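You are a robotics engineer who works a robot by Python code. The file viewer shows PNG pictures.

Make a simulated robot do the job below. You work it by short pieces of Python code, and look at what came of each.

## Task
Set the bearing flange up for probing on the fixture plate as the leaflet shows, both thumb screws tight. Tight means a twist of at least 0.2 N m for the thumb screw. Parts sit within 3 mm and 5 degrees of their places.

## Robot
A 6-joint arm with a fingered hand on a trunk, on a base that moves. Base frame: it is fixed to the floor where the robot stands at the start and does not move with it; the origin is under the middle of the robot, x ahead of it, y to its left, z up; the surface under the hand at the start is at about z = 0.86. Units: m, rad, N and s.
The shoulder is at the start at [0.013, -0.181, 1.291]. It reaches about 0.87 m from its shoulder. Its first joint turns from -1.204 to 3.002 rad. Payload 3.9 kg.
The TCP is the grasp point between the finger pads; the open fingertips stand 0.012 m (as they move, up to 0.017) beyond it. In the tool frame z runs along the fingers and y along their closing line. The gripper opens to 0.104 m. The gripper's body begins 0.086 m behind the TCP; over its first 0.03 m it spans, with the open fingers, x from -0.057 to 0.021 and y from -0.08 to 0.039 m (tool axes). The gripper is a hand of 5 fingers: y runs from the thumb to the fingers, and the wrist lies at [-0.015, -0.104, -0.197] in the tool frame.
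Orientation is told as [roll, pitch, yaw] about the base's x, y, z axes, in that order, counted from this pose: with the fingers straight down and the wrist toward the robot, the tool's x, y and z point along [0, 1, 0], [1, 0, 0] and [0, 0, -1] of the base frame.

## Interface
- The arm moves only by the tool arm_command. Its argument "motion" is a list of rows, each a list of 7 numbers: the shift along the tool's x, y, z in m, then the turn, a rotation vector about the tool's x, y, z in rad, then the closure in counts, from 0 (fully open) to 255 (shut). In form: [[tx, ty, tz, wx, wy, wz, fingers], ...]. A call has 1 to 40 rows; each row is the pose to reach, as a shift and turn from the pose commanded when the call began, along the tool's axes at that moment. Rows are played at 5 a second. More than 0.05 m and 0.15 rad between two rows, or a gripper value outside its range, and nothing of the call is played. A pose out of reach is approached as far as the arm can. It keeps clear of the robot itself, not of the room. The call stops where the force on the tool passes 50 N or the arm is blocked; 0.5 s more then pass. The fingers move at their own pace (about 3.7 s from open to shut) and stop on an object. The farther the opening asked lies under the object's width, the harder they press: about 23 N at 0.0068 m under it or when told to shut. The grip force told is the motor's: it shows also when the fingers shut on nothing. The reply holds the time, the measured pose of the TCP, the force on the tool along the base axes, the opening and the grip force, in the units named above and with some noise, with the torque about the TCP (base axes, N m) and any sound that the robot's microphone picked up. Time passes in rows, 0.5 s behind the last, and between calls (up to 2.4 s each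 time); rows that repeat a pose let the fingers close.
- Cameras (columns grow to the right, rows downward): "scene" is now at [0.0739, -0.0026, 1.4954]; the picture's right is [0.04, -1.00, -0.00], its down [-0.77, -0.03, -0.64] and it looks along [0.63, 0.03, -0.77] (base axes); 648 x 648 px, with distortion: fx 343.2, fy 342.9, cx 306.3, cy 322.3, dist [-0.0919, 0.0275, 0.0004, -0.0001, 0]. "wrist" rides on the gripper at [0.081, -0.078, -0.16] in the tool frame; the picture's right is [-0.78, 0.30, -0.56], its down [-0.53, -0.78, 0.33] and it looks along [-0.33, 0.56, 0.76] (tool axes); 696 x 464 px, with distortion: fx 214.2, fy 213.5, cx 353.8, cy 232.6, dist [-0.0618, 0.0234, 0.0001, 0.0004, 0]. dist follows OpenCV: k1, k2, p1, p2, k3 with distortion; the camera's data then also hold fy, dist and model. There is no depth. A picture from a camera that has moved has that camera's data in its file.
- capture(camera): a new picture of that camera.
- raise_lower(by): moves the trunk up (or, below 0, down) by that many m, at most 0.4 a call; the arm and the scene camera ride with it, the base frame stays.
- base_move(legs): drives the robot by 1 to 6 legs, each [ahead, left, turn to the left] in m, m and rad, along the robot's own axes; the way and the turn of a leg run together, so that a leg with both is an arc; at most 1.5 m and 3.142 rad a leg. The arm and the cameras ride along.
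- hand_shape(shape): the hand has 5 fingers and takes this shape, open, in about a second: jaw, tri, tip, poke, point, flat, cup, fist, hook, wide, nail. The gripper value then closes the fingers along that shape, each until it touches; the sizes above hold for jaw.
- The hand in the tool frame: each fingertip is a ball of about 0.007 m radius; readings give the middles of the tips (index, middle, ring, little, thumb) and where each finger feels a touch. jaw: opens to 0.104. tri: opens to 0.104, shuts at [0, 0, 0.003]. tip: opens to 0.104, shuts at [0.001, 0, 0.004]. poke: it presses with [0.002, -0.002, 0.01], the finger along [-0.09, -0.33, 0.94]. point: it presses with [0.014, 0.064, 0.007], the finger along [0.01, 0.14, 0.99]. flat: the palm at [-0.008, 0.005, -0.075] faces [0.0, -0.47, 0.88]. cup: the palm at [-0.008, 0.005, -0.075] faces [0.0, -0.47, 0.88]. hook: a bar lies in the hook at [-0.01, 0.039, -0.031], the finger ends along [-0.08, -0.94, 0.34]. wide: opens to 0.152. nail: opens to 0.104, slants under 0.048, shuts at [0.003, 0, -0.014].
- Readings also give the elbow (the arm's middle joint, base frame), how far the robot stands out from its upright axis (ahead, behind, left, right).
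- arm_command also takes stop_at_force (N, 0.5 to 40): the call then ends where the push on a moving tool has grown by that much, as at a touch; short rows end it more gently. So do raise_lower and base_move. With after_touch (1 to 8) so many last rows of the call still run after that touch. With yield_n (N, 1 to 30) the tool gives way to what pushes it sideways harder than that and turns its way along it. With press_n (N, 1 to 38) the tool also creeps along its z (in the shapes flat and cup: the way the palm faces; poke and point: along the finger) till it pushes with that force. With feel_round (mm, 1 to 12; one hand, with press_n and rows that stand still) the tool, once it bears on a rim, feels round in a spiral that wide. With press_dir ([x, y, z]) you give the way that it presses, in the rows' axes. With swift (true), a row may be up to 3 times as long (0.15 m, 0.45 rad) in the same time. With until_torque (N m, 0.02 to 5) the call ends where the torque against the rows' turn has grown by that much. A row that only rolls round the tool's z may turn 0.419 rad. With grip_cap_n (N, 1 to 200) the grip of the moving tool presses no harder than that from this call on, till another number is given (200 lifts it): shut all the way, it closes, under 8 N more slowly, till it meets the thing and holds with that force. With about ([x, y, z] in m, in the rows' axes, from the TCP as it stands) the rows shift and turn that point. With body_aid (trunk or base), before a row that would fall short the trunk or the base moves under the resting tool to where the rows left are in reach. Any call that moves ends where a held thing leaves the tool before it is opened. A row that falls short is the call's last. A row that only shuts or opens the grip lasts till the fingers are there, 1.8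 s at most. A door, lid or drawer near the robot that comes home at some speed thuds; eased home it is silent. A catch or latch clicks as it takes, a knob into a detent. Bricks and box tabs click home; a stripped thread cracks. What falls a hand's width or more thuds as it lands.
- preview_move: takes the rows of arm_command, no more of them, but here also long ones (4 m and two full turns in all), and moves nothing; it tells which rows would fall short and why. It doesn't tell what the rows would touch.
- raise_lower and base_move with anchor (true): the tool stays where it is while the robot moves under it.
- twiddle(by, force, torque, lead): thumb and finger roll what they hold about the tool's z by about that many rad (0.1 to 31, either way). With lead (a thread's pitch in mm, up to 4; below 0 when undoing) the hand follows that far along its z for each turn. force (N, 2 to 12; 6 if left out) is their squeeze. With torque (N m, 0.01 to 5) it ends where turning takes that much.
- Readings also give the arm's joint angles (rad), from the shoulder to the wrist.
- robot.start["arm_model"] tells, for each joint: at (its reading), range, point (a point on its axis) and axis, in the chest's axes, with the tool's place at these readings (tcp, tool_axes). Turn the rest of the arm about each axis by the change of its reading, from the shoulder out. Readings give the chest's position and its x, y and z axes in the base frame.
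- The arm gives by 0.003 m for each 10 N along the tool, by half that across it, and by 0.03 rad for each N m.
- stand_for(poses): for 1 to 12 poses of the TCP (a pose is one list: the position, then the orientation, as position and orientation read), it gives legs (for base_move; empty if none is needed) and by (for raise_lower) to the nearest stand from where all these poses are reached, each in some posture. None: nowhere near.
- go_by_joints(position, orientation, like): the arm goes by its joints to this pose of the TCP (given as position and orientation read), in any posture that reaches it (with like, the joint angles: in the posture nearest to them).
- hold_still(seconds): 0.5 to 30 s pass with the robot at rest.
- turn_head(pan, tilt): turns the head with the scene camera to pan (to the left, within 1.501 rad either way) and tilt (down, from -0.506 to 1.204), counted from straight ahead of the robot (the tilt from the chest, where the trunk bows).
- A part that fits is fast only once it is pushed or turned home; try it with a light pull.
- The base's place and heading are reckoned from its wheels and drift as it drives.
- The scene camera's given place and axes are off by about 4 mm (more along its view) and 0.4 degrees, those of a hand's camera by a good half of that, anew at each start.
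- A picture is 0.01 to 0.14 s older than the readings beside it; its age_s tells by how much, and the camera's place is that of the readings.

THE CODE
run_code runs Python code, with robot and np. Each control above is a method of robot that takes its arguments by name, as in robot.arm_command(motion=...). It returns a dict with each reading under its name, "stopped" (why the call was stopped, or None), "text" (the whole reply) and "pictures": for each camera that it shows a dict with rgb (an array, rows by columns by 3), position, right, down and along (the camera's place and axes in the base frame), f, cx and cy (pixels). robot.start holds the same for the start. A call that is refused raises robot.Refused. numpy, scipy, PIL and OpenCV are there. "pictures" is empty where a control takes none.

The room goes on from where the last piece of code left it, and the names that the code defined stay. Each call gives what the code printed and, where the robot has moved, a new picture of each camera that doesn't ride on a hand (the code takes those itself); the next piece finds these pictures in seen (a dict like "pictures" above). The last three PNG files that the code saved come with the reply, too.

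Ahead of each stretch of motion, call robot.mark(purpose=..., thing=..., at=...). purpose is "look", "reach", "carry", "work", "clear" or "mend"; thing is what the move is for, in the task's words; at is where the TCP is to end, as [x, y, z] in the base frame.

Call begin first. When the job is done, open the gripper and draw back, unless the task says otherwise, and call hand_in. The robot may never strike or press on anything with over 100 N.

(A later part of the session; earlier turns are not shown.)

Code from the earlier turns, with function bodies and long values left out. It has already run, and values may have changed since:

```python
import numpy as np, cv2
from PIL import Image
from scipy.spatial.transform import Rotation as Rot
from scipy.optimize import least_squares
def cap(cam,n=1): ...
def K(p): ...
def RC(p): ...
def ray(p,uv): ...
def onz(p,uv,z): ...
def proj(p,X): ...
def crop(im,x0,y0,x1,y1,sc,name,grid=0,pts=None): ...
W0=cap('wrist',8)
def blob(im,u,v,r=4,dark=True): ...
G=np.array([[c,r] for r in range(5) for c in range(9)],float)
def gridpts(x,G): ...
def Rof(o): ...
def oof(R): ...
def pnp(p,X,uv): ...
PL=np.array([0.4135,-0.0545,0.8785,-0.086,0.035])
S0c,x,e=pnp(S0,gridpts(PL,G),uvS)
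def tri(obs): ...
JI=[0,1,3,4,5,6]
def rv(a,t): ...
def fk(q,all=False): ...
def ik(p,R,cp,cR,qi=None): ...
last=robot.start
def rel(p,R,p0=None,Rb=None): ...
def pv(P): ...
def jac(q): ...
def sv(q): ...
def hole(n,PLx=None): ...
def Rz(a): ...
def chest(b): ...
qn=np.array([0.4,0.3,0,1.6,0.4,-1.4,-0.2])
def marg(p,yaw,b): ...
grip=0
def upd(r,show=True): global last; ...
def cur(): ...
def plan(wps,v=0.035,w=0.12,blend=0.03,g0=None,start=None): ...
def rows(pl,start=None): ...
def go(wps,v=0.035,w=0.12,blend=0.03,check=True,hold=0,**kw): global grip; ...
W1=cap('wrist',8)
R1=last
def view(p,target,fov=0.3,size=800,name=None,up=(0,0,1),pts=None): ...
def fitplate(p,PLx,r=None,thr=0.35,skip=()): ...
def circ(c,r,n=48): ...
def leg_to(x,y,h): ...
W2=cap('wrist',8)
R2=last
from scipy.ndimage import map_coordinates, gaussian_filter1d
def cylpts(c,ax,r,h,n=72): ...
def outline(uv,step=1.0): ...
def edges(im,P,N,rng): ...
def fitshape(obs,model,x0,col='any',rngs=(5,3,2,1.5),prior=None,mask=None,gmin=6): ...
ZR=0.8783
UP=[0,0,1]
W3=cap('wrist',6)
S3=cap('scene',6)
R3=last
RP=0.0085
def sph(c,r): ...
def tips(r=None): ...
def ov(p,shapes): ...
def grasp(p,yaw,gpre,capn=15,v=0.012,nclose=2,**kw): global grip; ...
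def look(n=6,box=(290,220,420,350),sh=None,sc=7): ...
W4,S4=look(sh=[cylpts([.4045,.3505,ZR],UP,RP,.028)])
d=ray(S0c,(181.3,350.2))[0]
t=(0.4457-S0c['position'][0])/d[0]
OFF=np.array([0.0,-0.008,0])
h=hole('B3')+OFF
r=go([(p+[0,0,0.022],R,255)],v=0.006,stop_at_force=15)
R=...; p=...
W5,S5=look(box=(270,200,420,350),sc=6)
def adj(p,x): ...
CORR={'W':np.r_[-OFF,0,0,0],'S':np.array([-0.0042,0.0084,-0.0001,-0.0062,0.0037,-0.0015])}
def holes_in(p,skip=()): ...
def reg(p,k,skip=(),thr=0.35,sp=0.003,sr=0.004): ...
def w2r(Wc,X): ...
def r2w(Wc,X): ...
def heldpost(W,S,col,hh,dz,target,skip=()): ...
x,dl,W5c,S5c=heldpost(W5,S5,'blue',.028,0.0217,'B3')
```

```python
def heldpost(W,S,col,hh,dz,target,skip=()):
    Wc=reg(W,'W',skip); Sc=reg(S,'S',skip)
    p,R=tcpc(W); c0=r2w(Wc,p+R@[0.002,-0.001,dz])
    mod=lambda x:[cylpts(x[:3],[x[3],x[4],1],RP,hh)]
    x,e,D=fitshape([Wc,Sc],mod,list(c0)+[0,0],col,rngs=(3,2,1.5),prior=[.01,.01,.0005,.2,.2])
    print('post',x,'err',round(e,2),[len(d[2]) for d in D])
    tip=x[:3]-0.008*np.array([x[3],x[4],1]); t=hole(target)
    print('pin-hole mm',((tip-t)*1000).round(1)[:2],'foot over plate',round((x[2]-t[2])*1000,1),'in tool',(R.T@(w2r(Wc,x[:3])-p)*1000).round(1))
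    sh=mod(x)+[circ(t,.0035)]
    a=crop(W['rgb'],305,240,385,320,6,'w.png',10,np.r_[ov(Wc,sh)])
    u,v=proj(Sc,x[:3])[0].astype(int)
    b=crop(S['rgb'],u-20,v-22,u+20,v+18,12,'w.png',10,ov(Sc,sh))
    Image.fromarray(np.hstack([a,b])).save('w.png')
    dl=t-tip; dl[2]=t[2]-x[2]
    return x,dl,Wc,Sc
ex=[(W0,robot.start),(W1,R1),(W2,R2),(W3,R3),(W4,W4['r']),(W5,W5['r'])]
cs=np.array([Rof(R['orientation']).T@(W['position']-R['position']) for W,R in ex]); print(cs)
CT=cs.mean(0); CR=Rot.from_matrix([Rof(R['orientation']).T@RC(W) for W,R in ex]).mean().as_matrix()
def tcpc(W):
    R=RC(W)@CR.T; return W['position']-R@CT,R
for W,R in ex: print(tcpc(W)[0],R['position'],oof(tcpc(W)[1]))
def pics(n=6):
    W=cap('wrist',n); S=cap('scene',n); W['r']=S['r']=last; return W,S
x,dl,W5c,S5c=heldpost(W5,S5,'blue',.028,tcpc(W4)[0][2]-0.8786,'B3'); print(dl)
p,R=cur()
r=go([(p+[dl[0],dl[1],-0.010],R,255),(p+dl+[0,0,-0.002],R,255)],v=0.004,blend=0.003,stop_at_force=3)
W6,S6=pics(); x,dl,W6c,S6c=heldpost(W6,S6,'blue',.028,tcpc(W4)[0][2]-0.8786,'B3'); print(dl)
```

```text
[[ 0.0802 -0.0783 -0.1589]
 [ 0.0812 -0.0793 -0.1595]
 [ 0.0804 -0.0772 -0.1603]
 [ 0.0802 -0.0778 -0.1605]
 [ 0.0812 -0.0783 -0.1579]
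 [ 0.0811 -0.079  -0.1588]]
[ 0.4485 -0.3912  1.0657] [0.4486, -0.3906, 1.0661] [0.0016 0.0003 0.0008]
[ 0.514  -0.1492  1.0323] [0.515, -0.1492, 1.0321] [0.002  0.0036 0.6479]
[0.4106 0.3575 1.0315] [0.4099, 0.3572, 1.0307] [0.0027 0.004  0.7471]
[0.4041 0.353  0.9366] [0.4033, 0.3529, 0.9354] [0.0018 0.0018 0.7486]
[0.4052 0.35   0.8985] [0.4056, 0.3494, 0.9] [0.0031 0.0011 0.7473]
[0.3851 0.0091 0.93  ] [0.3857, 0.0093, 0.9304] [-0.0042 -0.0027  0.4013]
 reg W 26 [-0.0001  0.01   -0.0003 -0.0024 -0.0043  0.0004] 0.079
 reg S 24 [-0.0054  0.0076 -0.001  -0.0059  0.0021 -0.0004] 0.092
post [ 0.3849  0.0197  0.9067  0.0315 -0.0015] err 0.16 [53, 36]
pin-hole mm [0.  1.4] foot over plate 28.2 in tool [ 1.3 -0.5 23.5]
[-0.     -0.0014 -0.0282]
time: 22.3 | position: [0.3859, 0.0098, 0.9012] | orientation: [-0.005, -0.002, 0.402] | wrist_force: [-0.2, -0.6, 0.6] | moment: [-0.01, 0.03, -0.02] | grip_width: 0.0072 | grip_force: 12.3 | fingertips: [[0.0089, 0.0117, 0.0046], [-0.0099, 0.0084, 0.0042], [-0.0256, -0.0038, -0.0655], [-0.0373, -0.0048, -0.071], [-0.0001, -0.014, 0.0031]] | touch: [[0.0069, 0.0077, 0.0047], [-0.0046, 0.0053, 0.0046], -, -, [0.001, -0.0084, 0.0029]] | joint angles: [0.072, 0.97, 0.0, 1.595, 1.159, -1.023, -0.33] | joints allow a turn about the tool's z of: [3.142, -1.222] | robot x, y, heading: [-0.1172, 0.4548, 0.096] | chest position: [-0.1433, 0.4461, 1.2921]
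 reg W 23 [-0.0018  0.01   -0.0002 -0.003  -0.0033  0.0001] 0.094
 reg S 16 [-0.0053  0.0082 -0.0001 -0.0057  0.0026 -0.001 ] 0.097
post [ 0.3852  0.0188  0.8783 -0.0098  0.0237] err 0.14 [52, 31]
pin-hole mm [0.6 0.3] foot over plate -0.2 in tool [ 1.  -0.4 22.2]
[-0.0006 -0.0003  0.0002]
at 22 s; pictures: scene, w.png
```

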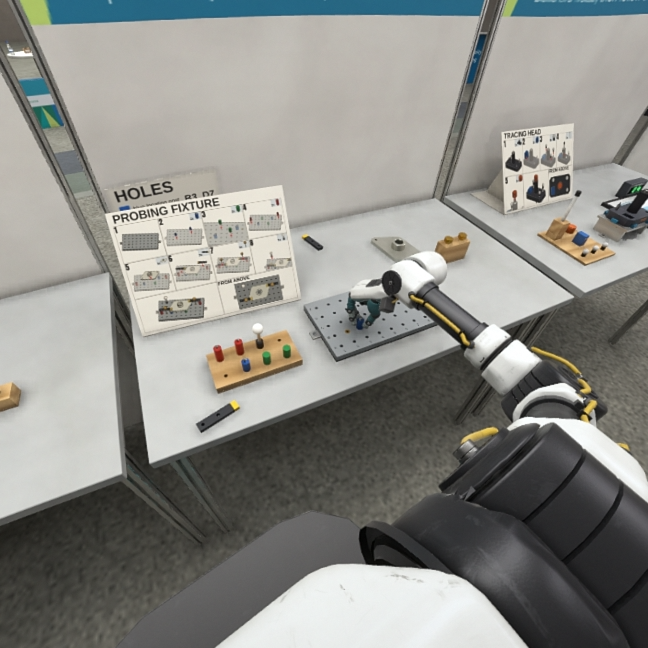

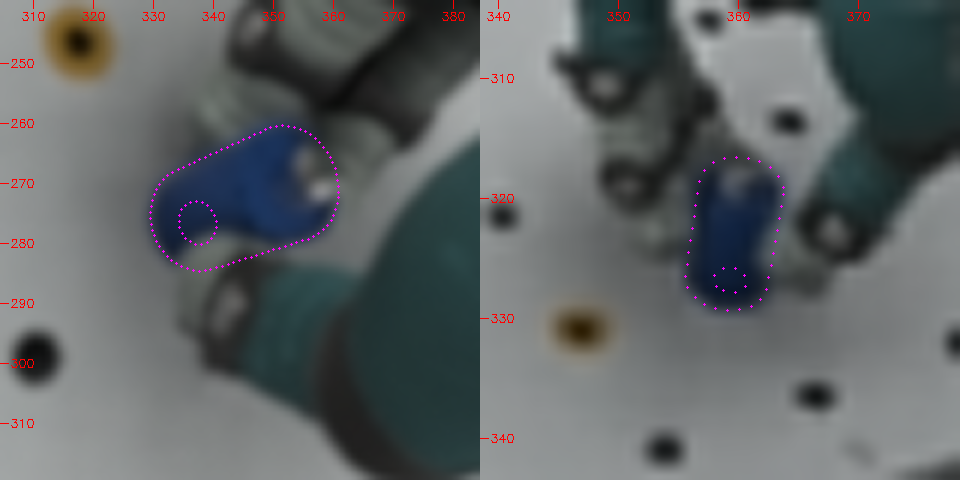

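```python
def pvx(p,yaw):
    q,e=ik(p,Rof([0,0,yaw]),np.array(last['chest position']),np.array(last['chest axes']).T,qn); return q[JI].round(2),round(e,3),round(sv(q),3)
for yaw in [-1.1,-0.9,1.5,1.7,1.9,2.1]:
    print(yaw,pvx([.396,.256,.903],yaw),pvx([.396,.256,.96],yaw),robot.stand_for(poses=[[.396,.256,.903,0,0,yaw]])['text'].replace('\n',' '))
# hand silhouette in the scene pictures with tool-frame marks
def toolpts(W,P): 
    p,R=tcpc(W); return p+np.array(P)@R.T
P=np.array([[-0.026,y,z] for y in np.arange(-0.02,0.051,0.01) for z in np.arange(-0.06,-0.009,0.01)])
X=np.array([r2w(W5c,a) for a in toolpts(W5,P)])
a=crop(S5['rgb'],335,270,395,330,12,'a.png',10,proj(S5c,X))
S3c=adj(S3,CORR['S']); X=toolpts(W3,P)-[0.0003,-0.009,0]
b=crop(S3['rgb'],185,320,245,380,12,'a.png',10,proj(S3c,X))
Image.fromarray(np.hstack([a,b])).save('a.png')
crop(W3['rgb'],320,190,450,330,7,'b.png',10,proj(W3,toolpts(W3,P)))
```

```text
-1.1 (array([ 0.37, -0.21,  1.54, -0.8 , -1.62,  1.09]), np.float64(0.0), np.float64(-0.147)) (array([ 0.44, -0.22,  1.63, -0.83, -1.74,  0.98]), np.float64(0.0), np.float64(-0.149)) legs: [] by: 0.0
-0.9 (array([ 0.32, -0.19,  1.62, -0.72, -1.54,  0.9 ]), np.float64(0.0), np.float64(-0.142)) (array([ 0.4 , -0.21,  1.71, -0.75, -1.68,  0.8 ]), np.float64(0.0), np.float64(-0.139)) legs: [] by: 0.0
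1.5 (array([ 0.5 ,  0.33,  1.52,  0.99, -1.83, -1.18]), np.float64(0.0), np.float64(-0.109)) (array([ 0.55,  0.37,  1.62,  1.06, -1.93, -1.05]), np.float64(0.0), np.float64(-0.109)) legs: [] by: -0.1
1.7 (array([ 0.58,  0.3 ,  1.41,  0.98, -1.94, -1.37]), np.float64(0.0), np.float64(-0.1)) (array([ 0.6 ,  0.35,  1.54,  1.09, -2.01, -1.24]), np.float64(0.009), np.float64(-0.104)) legs: [] by: -0.1
1.9 (array([ 0.64,  0.27,  1.29,  0.94, -2.01, -1.59]), np.float64(0.012), np.float64(-0.09)) (array([ 0.59,  0.36,  1.5 ,  1.12, -2.01, -1.42]), np.float64(0.04), np.float64(-0.101)) legs: [[0.075, 0.0, 0.0]] by: 0.0
2.1 (array([ 0.87,  0.2 ,  0.84,  0.74, -2.01, -1.94]), np.float64(0.036), np.float64(-0.051)) (array([ 0.57,  0.37,  1.49,  1.14, -2.01, -1.59]), np.float64(0.072), np.float64(-0.101)) legs: [[0.075, 0.0, 0.0]] by: -0.1
at 22 s; pictures: scene, a.png, b.png
```

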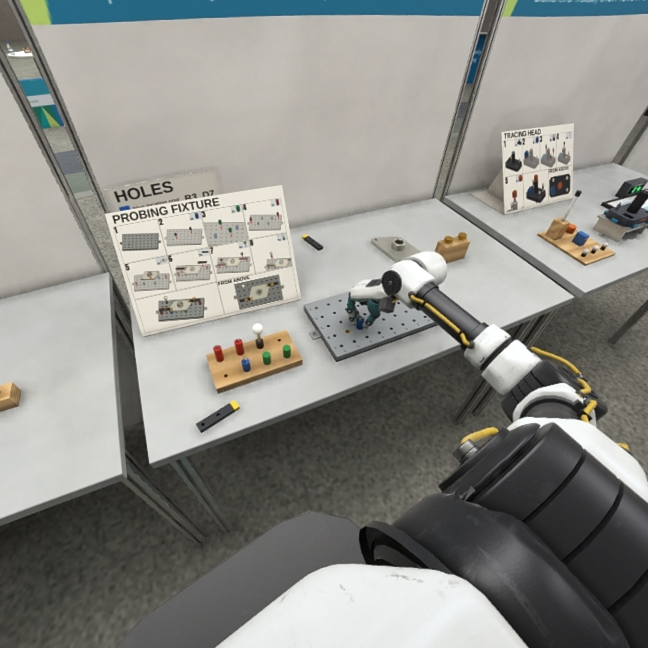

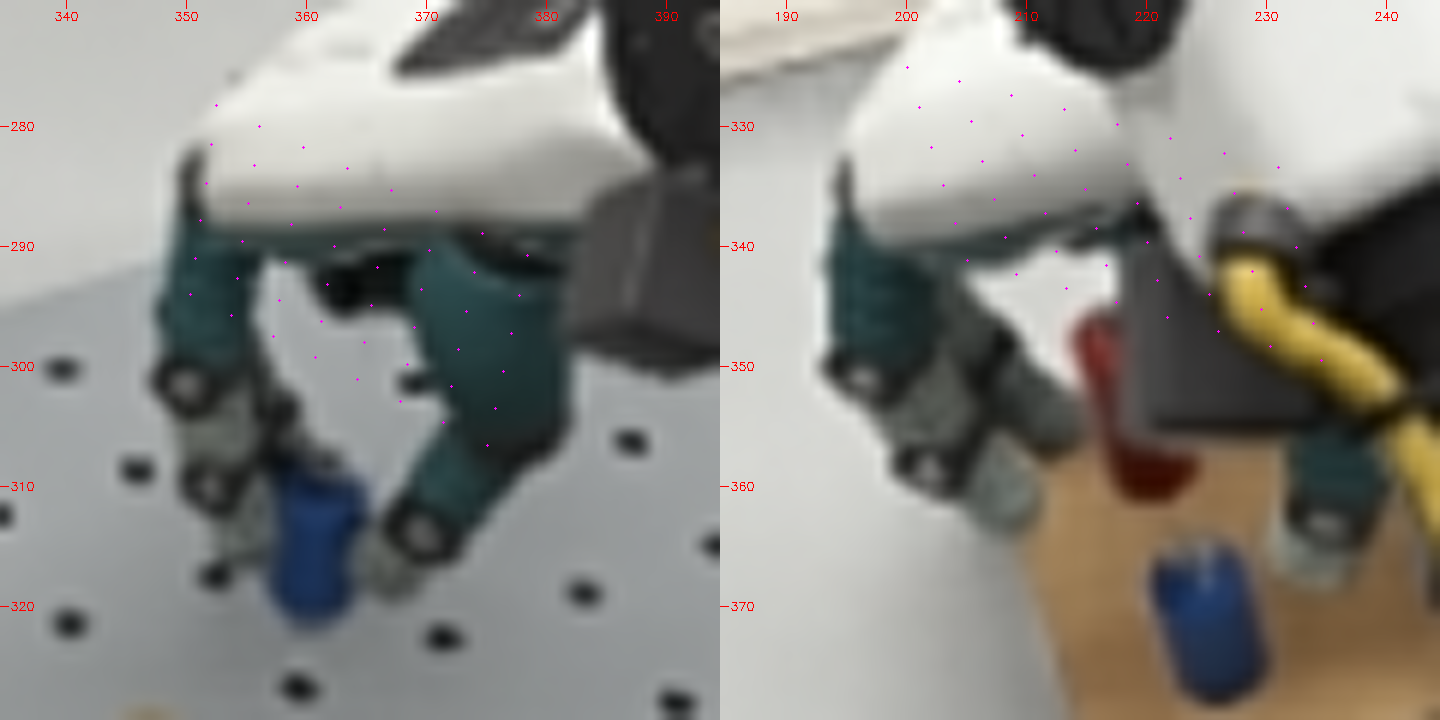

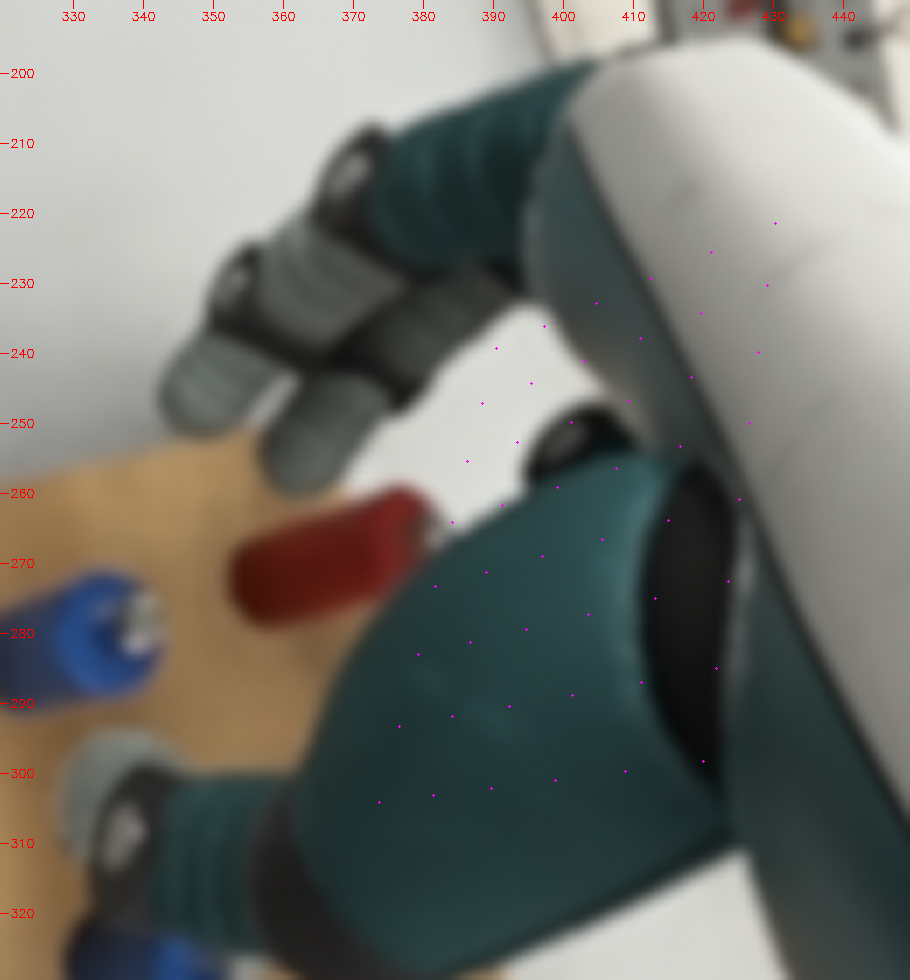

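```python
WP={'b1':[0.4042,0.3597],'b2':[0.4,0.3119],'g1':[0.3961,0.2643],'g2':[0.3919,0.2164],'r1':[0.4539,0.3553],'r2':[0.4497,0.3074],'ball':[0.4457,0.2599]}
HH={'b':.028,'g':.0275,'r':.04}
OFFR=np.array([0.0003,-0.0088])
def home(f=4,d=0.004):
    return upd(robot.arm_command(motion=[[0,0,d*k/3,0,0,0,255] for k in (1,2,3)],stop_at_force=f))
def leave(wps,gopen=165,lift=0.045,**kw):
    """open, rise, and go on through wps in one call"""
    global grip
    p,R=cur()
    rw=[[0,0,0,0,0,0,gopen]]+rows(plan([(p+[0,0,lift],R,gopen)]+wps,g0=gopen,**kw))
    tx=robot.preview_move(motion=rw)['text']
    if not tx.startswith('every'): print('NOT MOVED',tx); raise RuntimeError('reach')
    r=robot.arm_command(motion=rw); grip=rw[-1][6]; return upd(r)
def seepost(k,hh,z,want=(0.0008,-0.0004)):
    W,S=pics(); xy=np.array(WP[k])+OFFR
    x,e,D=fitshape([W],lambda x:[cylpts([x[0],x[1],ZR],UP,RP,hh)],xy,'any',rngs=(4,3,2,1.5))
    p,R=tcpc(W); d=np.r_[x,z]-p-R@[want[0],want[1],0]; d[2]=z-(p[2]+last['position'][2])/2
    print('post at',x,'expected',xy,round(e,2),'shift',d)
    crop(W['rgb'],290,220,420,350,5,'w.png',10,ov(W,[cylpts([x[0],x[1],ZR],UP,RP,hh)]))
    return d,W,S
robot.mark(purpose='work',thing='blue locating post',at=[0.386,0.009,0.9])
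home()
xy=np.array(WP['b2'])+OFFR
robot.mark(purpose='reach',thing='second blue locating post',at=[xy[0],xy[1],0.902])
leave([([0.385,0.1,0.985],0.5,165),([xy[0],xy[1],0.985],0.72,165),([xy[0],xy[1],0.937],0.72,165)],lift=0.06,blend=0.025)
d,W7,S7=seepost('b2',.028,0.9015)
```

```text
time: 23.5 | position: [0.387, 0.0096, 0.899] | orientation: [-0.005, -0.002, 0.402] | wrist_force: [-0.8, -0.9, -0.2] | moment: [-0.03, 0.0, -0.02] | grip_width: 0.0091 | grip_force: 14.8 | fingertips: [[0.0098, 0.0111, 0.0044], [-0.0099, 0.0088, 0.003], [-0.0256, -0.0038, -0.0655], [-0.0373, -0.0048, -0.071], [0.0001, -0.013, 0.0016]] | touch: [[0.0067, 0.0089, 0.0042], [-0.0057, 0.0059, 0.0053], -, -, [0.0006, -0.0077, 0.0027]] | joint angles: [0.073, 0.969, 0.0, 1.593, 1.159, -1.025, -0.332] | joints allow a turn about the tool's z of: [3.142, -1.222] | robot x, y, heading: [-0.1172, 0.4548, 0.098] | chest position: [-0.1431, 0.4459, 1.292] | stopped in row 3: the force on the tool changed by as much as was asked; the commanded pose now lies on the row's line, as far along as the tool got
time: 27.8 | position: [0.3992, 0.3028, 0.937] | orientation: [0.006, -0.005, 0.718] | wrist_force: [0.2, 0.1, -0.3] | moment: [-0.03, -0.03, 0.01] | grip_width: 0.0385 | grip_force: 0.0 | fingertips: [[0.0089, 0.0262, 0.0045], [-0.0084, 0.0261, 0.0048], [-0.0253, -0.0072, -0.055], [-0.0356, -0.0077, -0.0613], [-0.0011, -0.0259, 0.0029]] | joint angles: [0.344, 0.136, 0.0, 1.899, 0.492, -1.651, -0.436] | joints allow a turn about the tool's z of: [0.698, -0.873] | robot x, y, heading: [-0.1172, 0.4548, 0.098] | chest position: [-0.1436, 0.4492, 1.2901]
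post at [0.4003 0.3023] expected [0.4003 0.3031] 0.16 shift [ 0.001  -0.0001 -0.036 ]
at 28 s; pictures: scene, w.png
```

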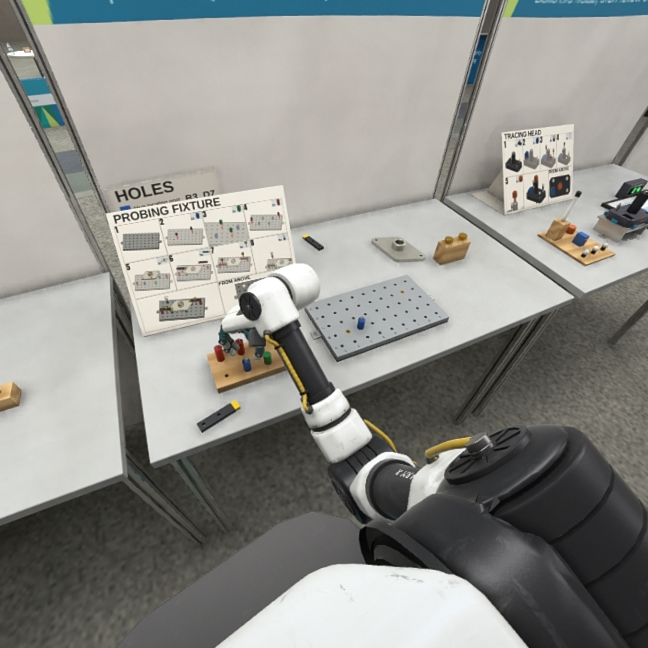

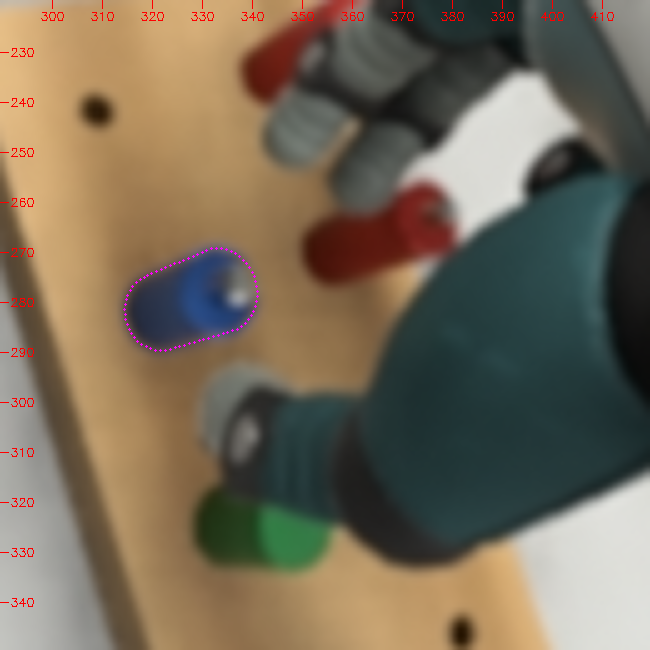

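```python
def take(d,yaw,gpre=165,capn=15):
    global grip
    p,R=cur()
    rw=rows(plan([(p+d*[1,1,0.4],yaw,gpre),(p+d,yaw,gpre)],0.012,blend=0.005)); rw+=[rw[-1][:6]+[255]]*1+[rw[-1][:6]+[255]]
    r=robot.arm_command(motion=rw,grip_cap_n=capn); grip=255; upd(r)
    W=cap('wrist',1); z=(tcpc(W)[0][2]+last['position'][2])/2
    return z
def carry(h,yaw,zt=0.98,zh=0.93,mid=None,out=0.02):
    global grip
    p,R=cur()
    pl=[(p+[0,0,a],R,255) for a in np.array([0.1,0.3,0.6,1])*out]
    wps=[([p[0],p[1],zt],R,255)]+(mid or [])+[([h[0],h[1],zt-0.01],yaw,255),([h[0],h[1],zh],yaw,255)]
    pl+=plan(wps,start=(pl[-1][0],R),blend=0.025)
    rw=rows(pl); tx=robot.preview_move(motion=rw)['text']
    if not tx.startswith('every'): print('NOT MOVED',tx); raise RuntimeError('reach')
    return upd(robot.arm_command(motion=rw))
zg=take(d,0.72); DZ=zg-0.8783; print(DZ)
assert last['stopped'] is None and last['grip_force']>6 and last['grip_width']>0.005 and np.linalg.norm(last['wrist_force'])<5
OFF=np.array([0.001,-0.0095,0]); h=hole('D7')+OFF
robot.mark(purpose='carry',thing='second blue locating post',at=[h[0],h[1],0.902])
carry(h,-0.3,mid=[([0.395,0.2,0.98],0.55,255)])
W8,S8=pics(); x,dl,W8c,S8c=heldpost(W8,S8,'blue',.028,DZ,'D7',skip=['B3']); print(dl)
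```

```text
time: 31.4 | position: [0.4015, 0.301, 0.9018] | orientation: [-0.007, 0.001, 0.727] | wrist_force: [1.7, -0.6, -0.6] | mean force: [1.37, -0.49, 0.25] | moment: [0.0, -0.07, -0.02] | grip_width: 0.0089 | grip_force: 15.0 | fingertips: [[0.0093, 0.0131, 0.0041], [-0.0087, 0.0082, 0.0039], [-0.0241, -0.0068, -0.0615], [-0.0356, -0.0076, -0.0676], [0.0009, -0.0135, 0.0021]] | touch: [[0.0068, 0.009, 0.0041], [-0.0056, 0.0049, 0.0068], -, -, [0.0019, -0.0079, 0.0024]] | joint angles: [0.304, 0.126, 0.0, 1.831, 0.475, -1.557, -0.497] | joints allow a turn about the tool's z of: [0.698, -1.047] | robot x, y, heading: [-0.1172, 0.4548, 0.096] | chest position: [-0.1432, 0.4493, 1.2901]
0.023503707817283614
time: 37.0 | position: [0.4409, -0.1343, 0.9293] | orientation: [0.0, 0.001, -0.304] | wrist_force: [0.6, 0.3, 0.2] | moment: [0.0, 0.0, 0.01] | grip_width: 0.0094 | grip_force: 14.9 | fingertips: [[0.0092, 0.012, 0.0038], [-0.0087, 0.0082, 0.0039], [-0.0259, -0.0038, -0.0661], [-0.0366, -0.0066, -0.0712], [-0.0003, -0.0123, 0.0018]] | touch: [[0.0067, 0.0088, 0.0038], [-0.0051, 0.0049, 0.0049], -, -, [0.0017, -0.0089, 0.0026]] | joint angles: [0.471, 0.853, 0.0, 1.112, 0.705, -1.059, 0.07] | joints allow a turn about the tool's z of: [1.396, -0.524] | robot x, y, heading: [-0.1172, 0.4548, 0.096] | chest position: [-0.1432, 0.4458, 1.2907]
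 reg W 33 [-0.0005  0.0097  0.0002 -0.0036 -0.0011  0.0023] 0.133
 reg S 38 [-0.0044  0.0088 -0.0008 -0.0067  0.0031 -0.0017] 0.102
post [ 0.4413 -0.1232  0.9081  0.0288 -0.0621] err 0.18 [70, 34]
pin-hole mm [-1.3  4.6] foot over plate 29.6 in tool [ 2.9 -1.  23.5]
[ 0.0013 -0.0046 -0.0296]
at 37 s; pictures: scene, w.png
```

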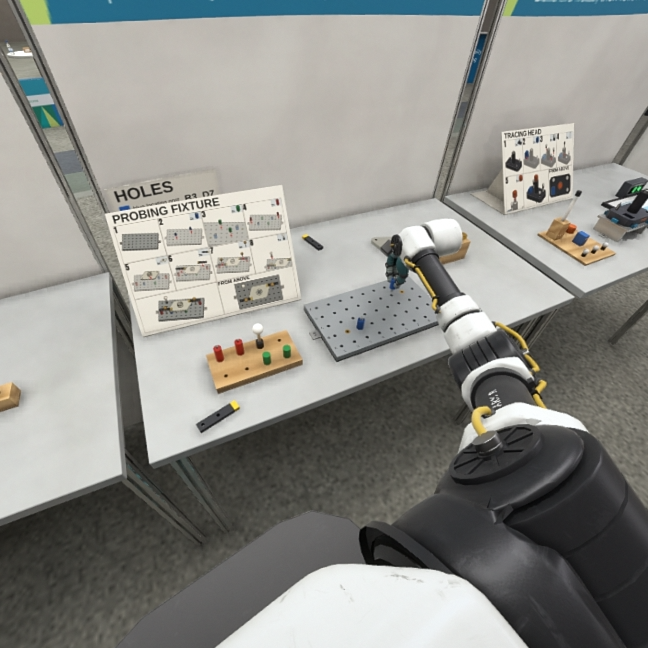

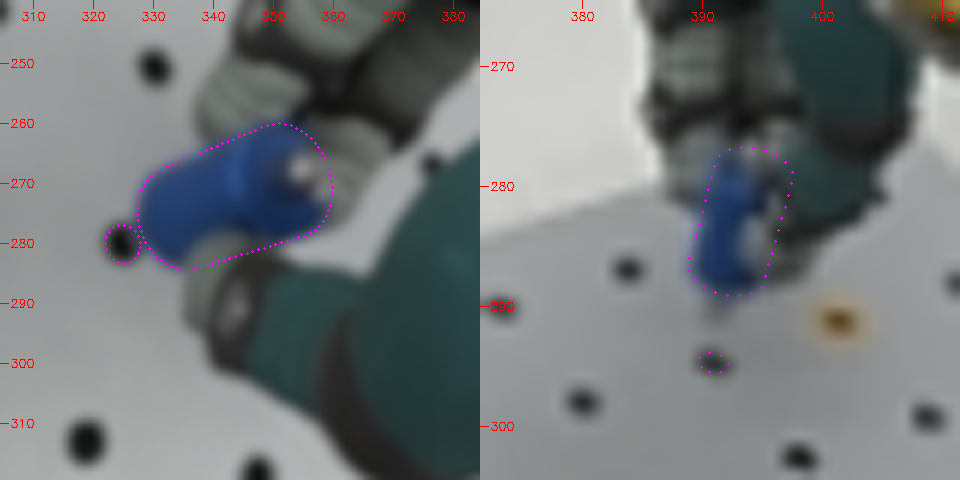

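```python
def insert(x,dl,dz,k=0.6,extra=0.005,f=3.5):
    p,R=cur(); a=np.array([x[3],x[4],1.]); Q=Rot.from_rotvec(k*np.cross(a/np.linalg.norm(a),UP)).as_matrix()
    c=R@[0.002,-0.001,dz+0.008]; s=c-Q@c
    z1=min(dl[2]+0.018,-0.002)
    return go([(p+s+[dl[0],dl[1],z1],Q@R,255),(p+s+dl+[0,0,-extra],Q@R,255)],v=0.004,blend=0.003,stop_at_force=f)
insert(x,dl,DZ)
W9,S9=pics(); x,dl,W9c,S9c=heldpost(W9,S9,'blue',.028,DZ,'D7',skip=['B3']); print(dl)
```

```text
time: 39.0 | position: [0.4426, -0.1405, 0.9122] | orientation: [-0.033, -0.024, -0.304] | wrist_force: [0.3, -0.3, 1.5] | moment: [0.03, -0.03, -0.04] | grip_width: 0.0074 | grip_force: 14.8 | fingertips: [[0.0092, 0.012, 0.0038], [-0.0087, 0.0082, 0.0039], [-0.0259, -0.0038, -0.0661], [-0.0366, -0.0066, -0.0712], [0.0001, -0.0134, 0.0029]] | touch: [[0.0066, 0.0079, 0.0045], [-0.0058, 0.0045, 0.0064], -, -, [0.0009, -0.0077, 0.0028]] | joint angles: [0.454, 0.829, 0.0, 1.082, 0.661, -0.991, 0.058] | joints allow a turn about the tool's z of: [1.396, -0.524] | robot x, y, heading: [-0.1172, 0.4548, 0.096] | chest position: [-0.1433, 0.4458, 1.2906] | stopped in row 8: the force on the tool changed by as much as was asked; the commanded pose now lies on the row's line, as far along as the tool got
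 reg W 30 [-0.0001  0.0085  0.0007 -0.0023  0.0005  0.0023] 0.144
 reg S 33 [-0.0044  0.008  -0.0002 -0.0059  0.0034 -0.0012] 0.099
post [ 0.4418 -0.1292  0.8905  0.005  -0.0192] err 0.24 [71, 31]
pin-hole mm [-0.6 -1.8] foot over plate 12.0 in tool [ 3.  -1.2 23.5]
[ 0.0006  0.0018 -0.012 ]
at 39 s; pictures: scene, w.png
```

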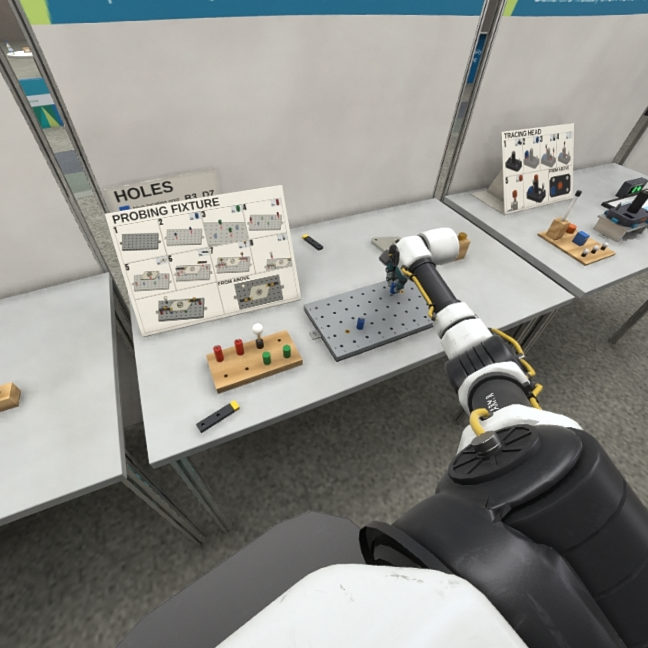

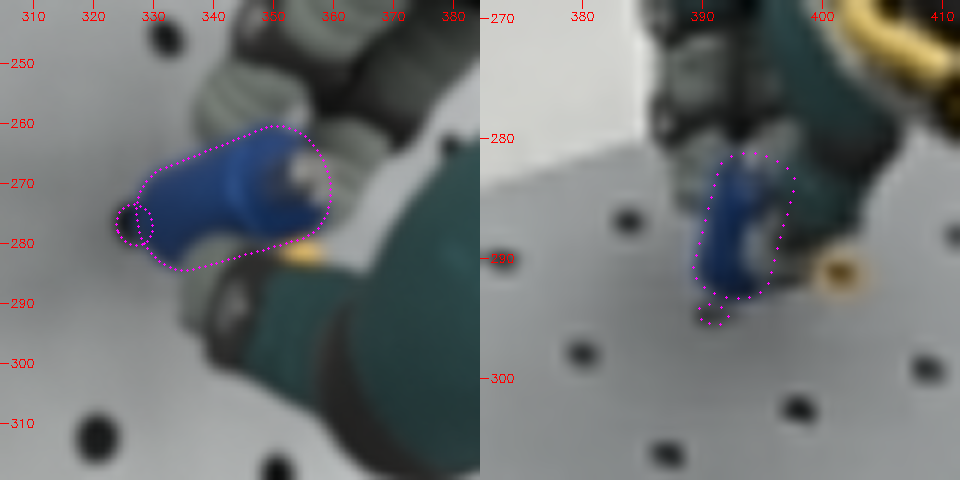

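```python
import re,ast
def cmdpose(n=3):
    rs=np.random.RandomState(1); A=[];B=[]
    for i in range(n):
        for w in ([0,0,0],[np.pi,0,0],[0,np.pi,0],[0,0,np.pi]):
            t=rs.uniform(-0.3,0.3,3)
            tx=robot.preview_move(motion=[list(t)+w+[grip]])['text']
            f=np.array(ast.literal_eval(tx.split('(base frame): ')[1].split('\n')[0]))
            for j in range(5): A.append((t,Rot.from_rotvec(w).as_matrix(),j)); B.append(f[j])
    p,R=cur(); B=np.array(B)
    def f(x):
        Rr=Rot.from_rotvec(x[3:6]).as_matrix()@R; F=x[6:].reshape(5,3)
        return (np.array([x[:3]+Rr@(t+Q@F[j]) for t,Q,j in A])-B).ravel()
    r=least_squares(f,np.r_[p,0,0,0,np.ravel(last['fingertips'])])
    return r.x[:3],Rot.from_rotvec(r.x[3:6]).as_matrix()@R,np.std(r.fun)
pc,Rc,e=cmdpose(); print(pc,oof(Rc),e,cur()[0],tcpc(W9)[0])
robot.mark(purpose='work',thing='second blue locating post',at=[0.443,-0.139,0.901])
def reseat(dl,extra=0.005,f=3.5,up=0.0007):
    p,R=cur(); l=np.array([dl[0],dl[1],0])
    pl=[(p+l*0.6+[0,0,up],R,255),(p+l+[0,0,up],R,255)]
    pl+=plan([(p+dl+[0,0,-extra],R,255)],v=0.004,start=(pl[-1][0],R))
    return upd(robot.arm_command(motion=rows(pl),stop_at_force=f))
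reseat(dl)
W9,S9=pics(); x,dl,W9c,S9c=heldpost(W9,S9,'blue',.028,DZ,'D7',skip=['B3']); print(dl)
pc,Rc,e=cmdpose(); print(pc,oof(Rc),e,cur()[0],tcpc(W9)[0])
```

```text
[ 0.4414 -0.1392  0.9129] [-0.0316 -0.0253 -0.3026] 0.0002889482211702823 [ 0.4426 -0.1405  0.9122] [ 0.4415 -0.1396  0.9132]
time: 41.4 | position: [0.4429, -0.1373, 0.9015] | orientation: [-0.031, -0.024, -0.304] | wrist_force: [0.1, -0.1, 0.7] | moment: [0.02, -0.01, -0.03] | grip_width: 0.0087 | grip_force: 15.1 | fingertips: [[0.01, 0.0108, 0.0051], [-0.0084, 0.0064, 0.0031], [-0.0259, -0.0038, -0.0661], [-0.0366, -0.0066, -0.0712], [0.0006, -0.0131, 0.0023]] | touch: [[0.0069, 0.0081, 0.0034], [-0.0051, 0.0054, 0.0035], -, -, [0.0011, -0.0085, 0.0031]] | joint angles: [0.463, 0.808, 0.0, 1.047, 0.649, -0.965, 0.042] | joints allow a turn about the tool's z of: [1.396, -0.524] | robot x, y, heading: [-0.1172, 0.4549, 0.096] | chest position: [-0.1436, 0.4461, 1.2907] | stopped in row 9: the force on the tool changed by as much as was asked; the commanded pose now lies on the row's line, as far along as the tool got
 reg W 28 [-0.0013  0.0089  0.0009 -0.0028  0.001   0.0017] 0.148
 reg S 32 [-0.0044  0.0082 -0.0002 -0.0059  0.0033 -0.0014] 0.088
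post [ 0.4429 -0.127   0.8782  0.0032 -0.0178] err 0.17 [74, 29]
pin-hole mm [0.5 0.4] foot over plate -0.3 in tool [ 2.9 -1.3 23.4]
[-0.0005 -0.0004  0.0003]
[ 0.442  -0.1374  0.9004] [-0.0322 -0.0252 -0.3026] 0.0002730039277941561 [ 0.4429 -0.1373  0.9015] [ 0.4442 -0.1378  0.9006]
at 41 s; pictures: scene, w.png
```

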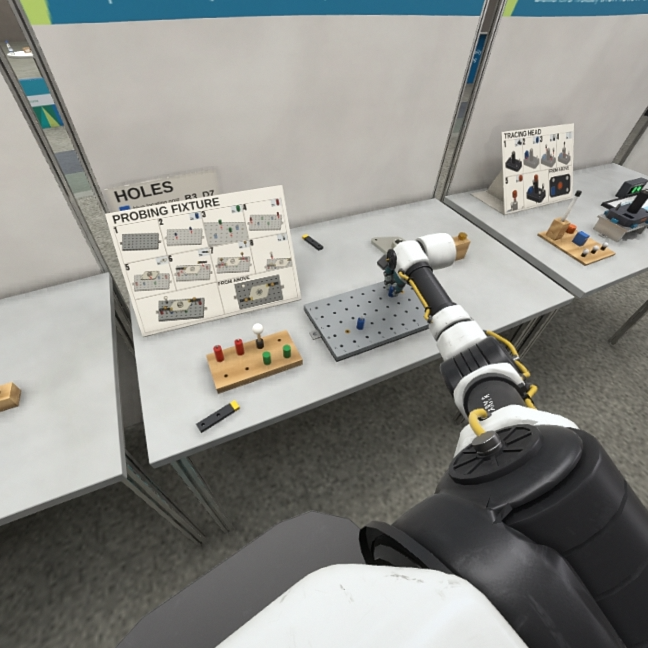

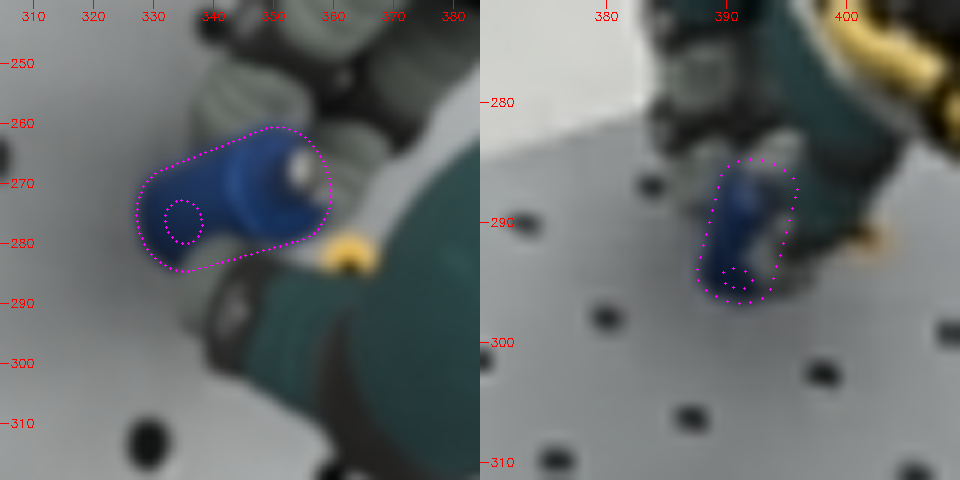

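```python
_c={}
def cur():
    if _c.get('k') is not last: _c['k']=last; _c['v']=cmdpose(2)[:2]
    return _c['v'][0].copy(),_c['v'][1].copy()
def seepost(k,hh,z,want=(0.0012,-0.0005)):
    W,S=pics(); xy=np.array(WP[k])+OFFR
    p,R=cur(); W=adj(W,np.r_[p-tcpc(W)[0],0,0,0])
    x,e,D=fitshape([W],lambda x:[cylpts([x[0],x[1],ZR-0.0004],UP,RP,hh)],xy,'any',rngs=(4,3,2,1.5))
    d=np.r_[x,z]-p-R@[want[0],want[1],0]
    print('post at',x,'expected',xy,round(e,2),'shift',d)
    crop(W['rgb'],290,220,420,350,5,'w.png',10,ov(W,[cylpts([x[0],x[1],ZR],UP,RP,hh)]))
    return d,W,S
xy=np.array(WP['g2'])+OFFR+[0.0005,-0.001]
robot.mark(purpose='reach',thing='green post',at=[xy[0],xy[1],0.9])
leave([([xy[0],xy[1],0.955],-0.05,165),([xy[0],xy[1],0.93],-0.05,165)],lift=0.055,blend=0.025)
d,W7,S7=seepost('g2',.0275,0.900)
```

```text
Traceback (most recent call last):
  File "code22", line 10, in leave
    p,R=cur()
        ~~~^^
  File "code26", line 4, in cur
    if _c.get('k') is not last: _c['k']=last; _c['v']=cmdpose(2)[:2]
                                                      ~~~~~~~^^^
  File "code25", line 11, in cmdpose
    p,R=cur(); B=np.array(B)
        ~~~^^
  File "code26", line 5, in cur
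    return _c['v'][0].copy(),_c['v'][1].copy()
           ~~^^^^^
KeyError: 'v'
at 41 s; pictures: scene
```

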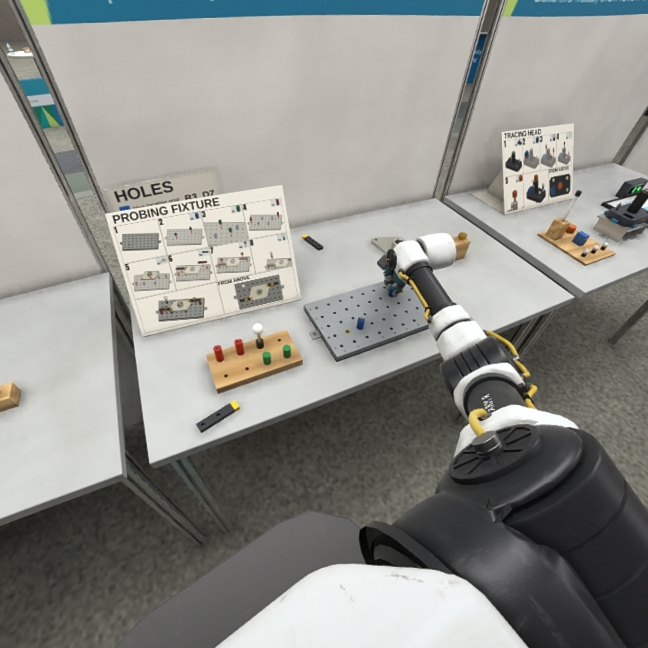

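```python
def cur():
    if _c.get('k') is not last:
        _c['k']=last; _c['v']=(np.array(last['position']),Rof(last['orientation'])); _c['v']=cmdpose(2)[:2]
    return _c['v'][0].copy(),_c['v'][1].copy()
_c.clear(); print(cur()[0])
leave([([xy[0],xy[1],0.955],-0.05,165),([xy[0],xy[1],0.93],-0.05,165)],lift=0.055,blend=0.025)
d,W7,S7=seepost('g2',.0275,0.900); print(cur()[0],tcpc(cap('wrist'))[0])
```

```text
[ 0.442  -0.1374  0.9004]
time: 46.4 | position: [0.394, 0.2067, 0.9299] | orientation: [0.001, 0.002, -0.051] | wrist_force: [-1.3, 1.0, 0.0] | moment: [-0.04, -0.01, 0.01] | grip_width: 0.0375 | grip_force: 0.1 | fingertips: [[0.0088, 0.0249, 0.0043], [-0.0096, 0.0257, 0.0043], [-0.0248, -0.0072, -0.0548], [-0.036, -0.0076, -0.0624], [-0.0001, -0.0267, 0.0024]] | joint angles: [0.218, 0.218, 0.0, 1.955, 0.108, -1.522, 0.206] | joints allow a turn about the tool's z of: [1.571, -1.745] | robot x, y, heading: [-0.1172, 0.4548, 0.096] | chest position: [-0.1441, 0.4486, 1.2917]
post at [0.3899 0.2092] expected [0.3922 0.2076] 0.09 shift [-0.0025  0.0012 -0.0302]
[0.3928 0.2068 0.9302] [0.3944 0.204  0.9319]
at 46 s; pictures: scene, w.png
```

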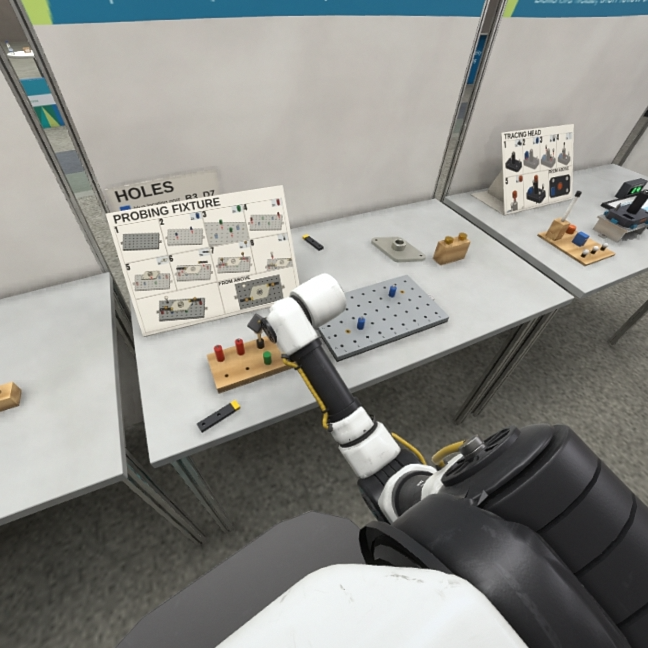

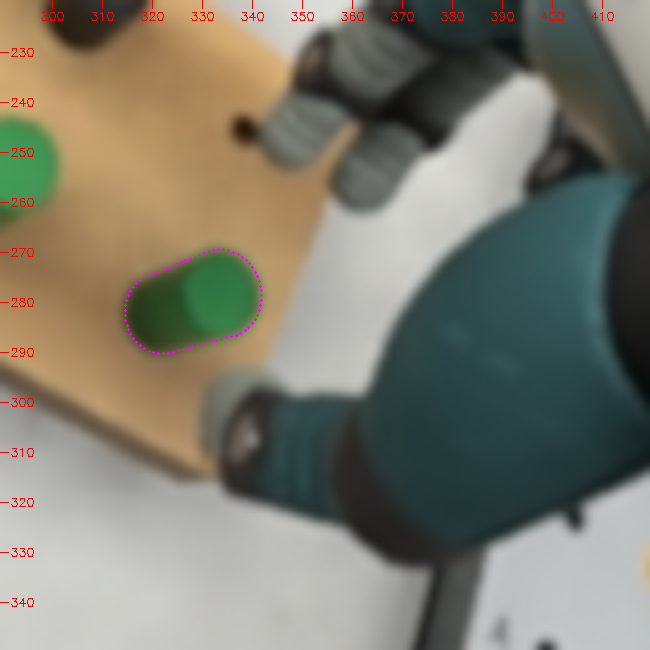

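```python
def seepost(k,hh,z,want=(0.0004,-0.0005)):
    W,S=pics(); xy=np.array(WP[k])+OFFR
    p,R=cur(); pa=(tcpc(W)[0]+last['position'])*0.4+0.2*p; W=adj(W,np.r_[pa-tcpc(W)[0],0,0,0])
    x,e,D=fitshape([W],lambda x:[cylpts([x[0],x[1],ZR-0.0004],UP,RP,hh)],xy,'any',rngs=(4,3,2,1.5))
    d=np.r_[x,z]-p-R@[want[0],want[1],0]
    print('post at',x,'expected',xy,round(e,2),'lag',pa-p,'shift',d)
    crop(W['rgb'],290,220,420,350,5,'w.png',10,ov(W,[cylpts([x[0],x[1],ZR],UP,RP,hh)]))
    return d,W,S
def carry(h,yaw,zt=0.98,zh=0.93,mid=None,out=0.02):
    global grip
    p,R=cur()
    pl=[(p+[0,0,a],R,255) for a in np.array([0.1,0.3,0.6,1])*out]
    wps=[([p[0],p[1],zt],R,255)]+(mid or [])+[([h[0],h[1],zt-0.005],yaw,255),([h[0],h[1],zh+0.008],yaw,255)]
    pl+=plan(wps,start=(pl[-1][0],R),blend=0.025)
    e=pl.pop(); pl+=[(e[0]-[0,0,a],e[1],255) for a in (0.001,0.005,0.008)]
    rw=rows(pl); tx=robot.preview_move(motion=rw)['text']
    if not tx.startswith('every'): print('NOT MOVED',tx); raise RuntimeError('reach')
    return upd(robot.arm_command(motion=rw))
def held_ok(): assert last['stopped'] is None and last['grip_force']>6 and last['grip_width']>0.005 and np.linalg.norm(last['wrist_force'])<5
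zg=take(np.array([-0.0014,0.0015,-0.0302]),-0.05); DZ=(zg+cur()[0][2])/2-0.8783; print(DZ); held_ok()
OFF=np.array([0.0003,-0.0088,0])
def over(n,yaw): return hole(n)+OFF-Rof([0,0,yaw])@[0.0018,-0.0008,0]
h=over('D4',0)
robot.mark(purpose='carry',thing='green post',at=[h[0],h[1],0.9])
carry(h,0.0,zt=0.968,zh=0.8785+DZ+0.017)
W8,S8=pics(); x,dl,W8c,S8c=heldpost(W8,S8,'green',.0275,DZ,'D4',skip=['B3','D7']); print(dl,cur()[0],tcpc(W8)[0])
```

```text
time: 49.9 | position: [0.3919, 0.2094, 0.8984] | orientation: [0.001, 0.0, -0.051] | wrist_force: [-0.3, 0.1, -0.4] | mean force: [0.07, 0.56, 0.09] | moment: [0.0, -0.03, -0.02] | grip_width: 0.0099 | grip_force: 10.5 | fingertips: [[0.0085, 0.01, 0.0036], [-0.0106, 0.011, 0.0042], [-0.0241, -0.0074, -0.0625], [-0.0362, -0.0071, -0.0686], [0.0002, -0.0133, 0.0028]] | touch: [[0.0049, 0.0073, 0.0036], [-0.0059, 0.0083, 0.0043], -, -, [-0.0001, -0.0089, 0.003]] | joint angles: [0.173, 0.194, 0.0, 1.904, 0.084, -1.426, 0.197] | joints allow a turn about the tool's z of: [1.745, -1.745] | robot x, y, heading: [-0.1172, 0.4548, 0.096] | chest position: [-0.1441, 0.4488, 1.2917]
0.020818564607532175
time: 53.9 | position: [0.4522, -0.033, 0.9155] | orientation: [0.003, 0.004, -0.001] | wrist_force: [0.2, 0.0, -0.5] | moment: [-0.01, -0.01, 0.0] | grip_width: 0.0105 | grip_force: 14.4 | fingertips: [[0.0094, 0.0096, 0.0027], [-0.0099, 0.0106, 0.0037], [-0.0246, -0.0041, -0.0656], [-0.0371, -0.0055, -0.0701], [-0.0007, -0.0129, 0.0023]] | touch: [[0.0051, 0.0065, 0.0021], [-0.0069, 0.0079, 0.0042], -, -, [-0.0015, -0.0082, 0.0021]] | joint angles: [0.394, 0.766, 0.0, 1.325, 0.759, -1.131, -0.077] | joints allow a turn about the tool's z of: [1.92, -0.698] | robot x, y, heading: [-0.1172, 0.4548, 0.096] | chest position: [-0.1429, 0.4471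, 1.2917]
 reg W 31 [-0.0003  0.0104  0.0001 -0.0037 -0.0014 -0.0002] 0.107
 reg S 22 [-0.0046  0.0081 -0.0004 -0.006   0.0031 -0.0012] 0.094
post [ 0.4522 -0.026   0.8956  0.0313 -0.0195] err 0.15 [69, 28]
pin-hole mm [ 0.6 -3.2] foot over plate 17.1 in tool [-1.4 -1.  20.8]
[-0.0006  0.0032 -0.0171] [ 0.4526 -0.0333  0.9162] [ 0.4534 -0.0344  0.9159]
at 54 s; pictures: scene, w.png
```

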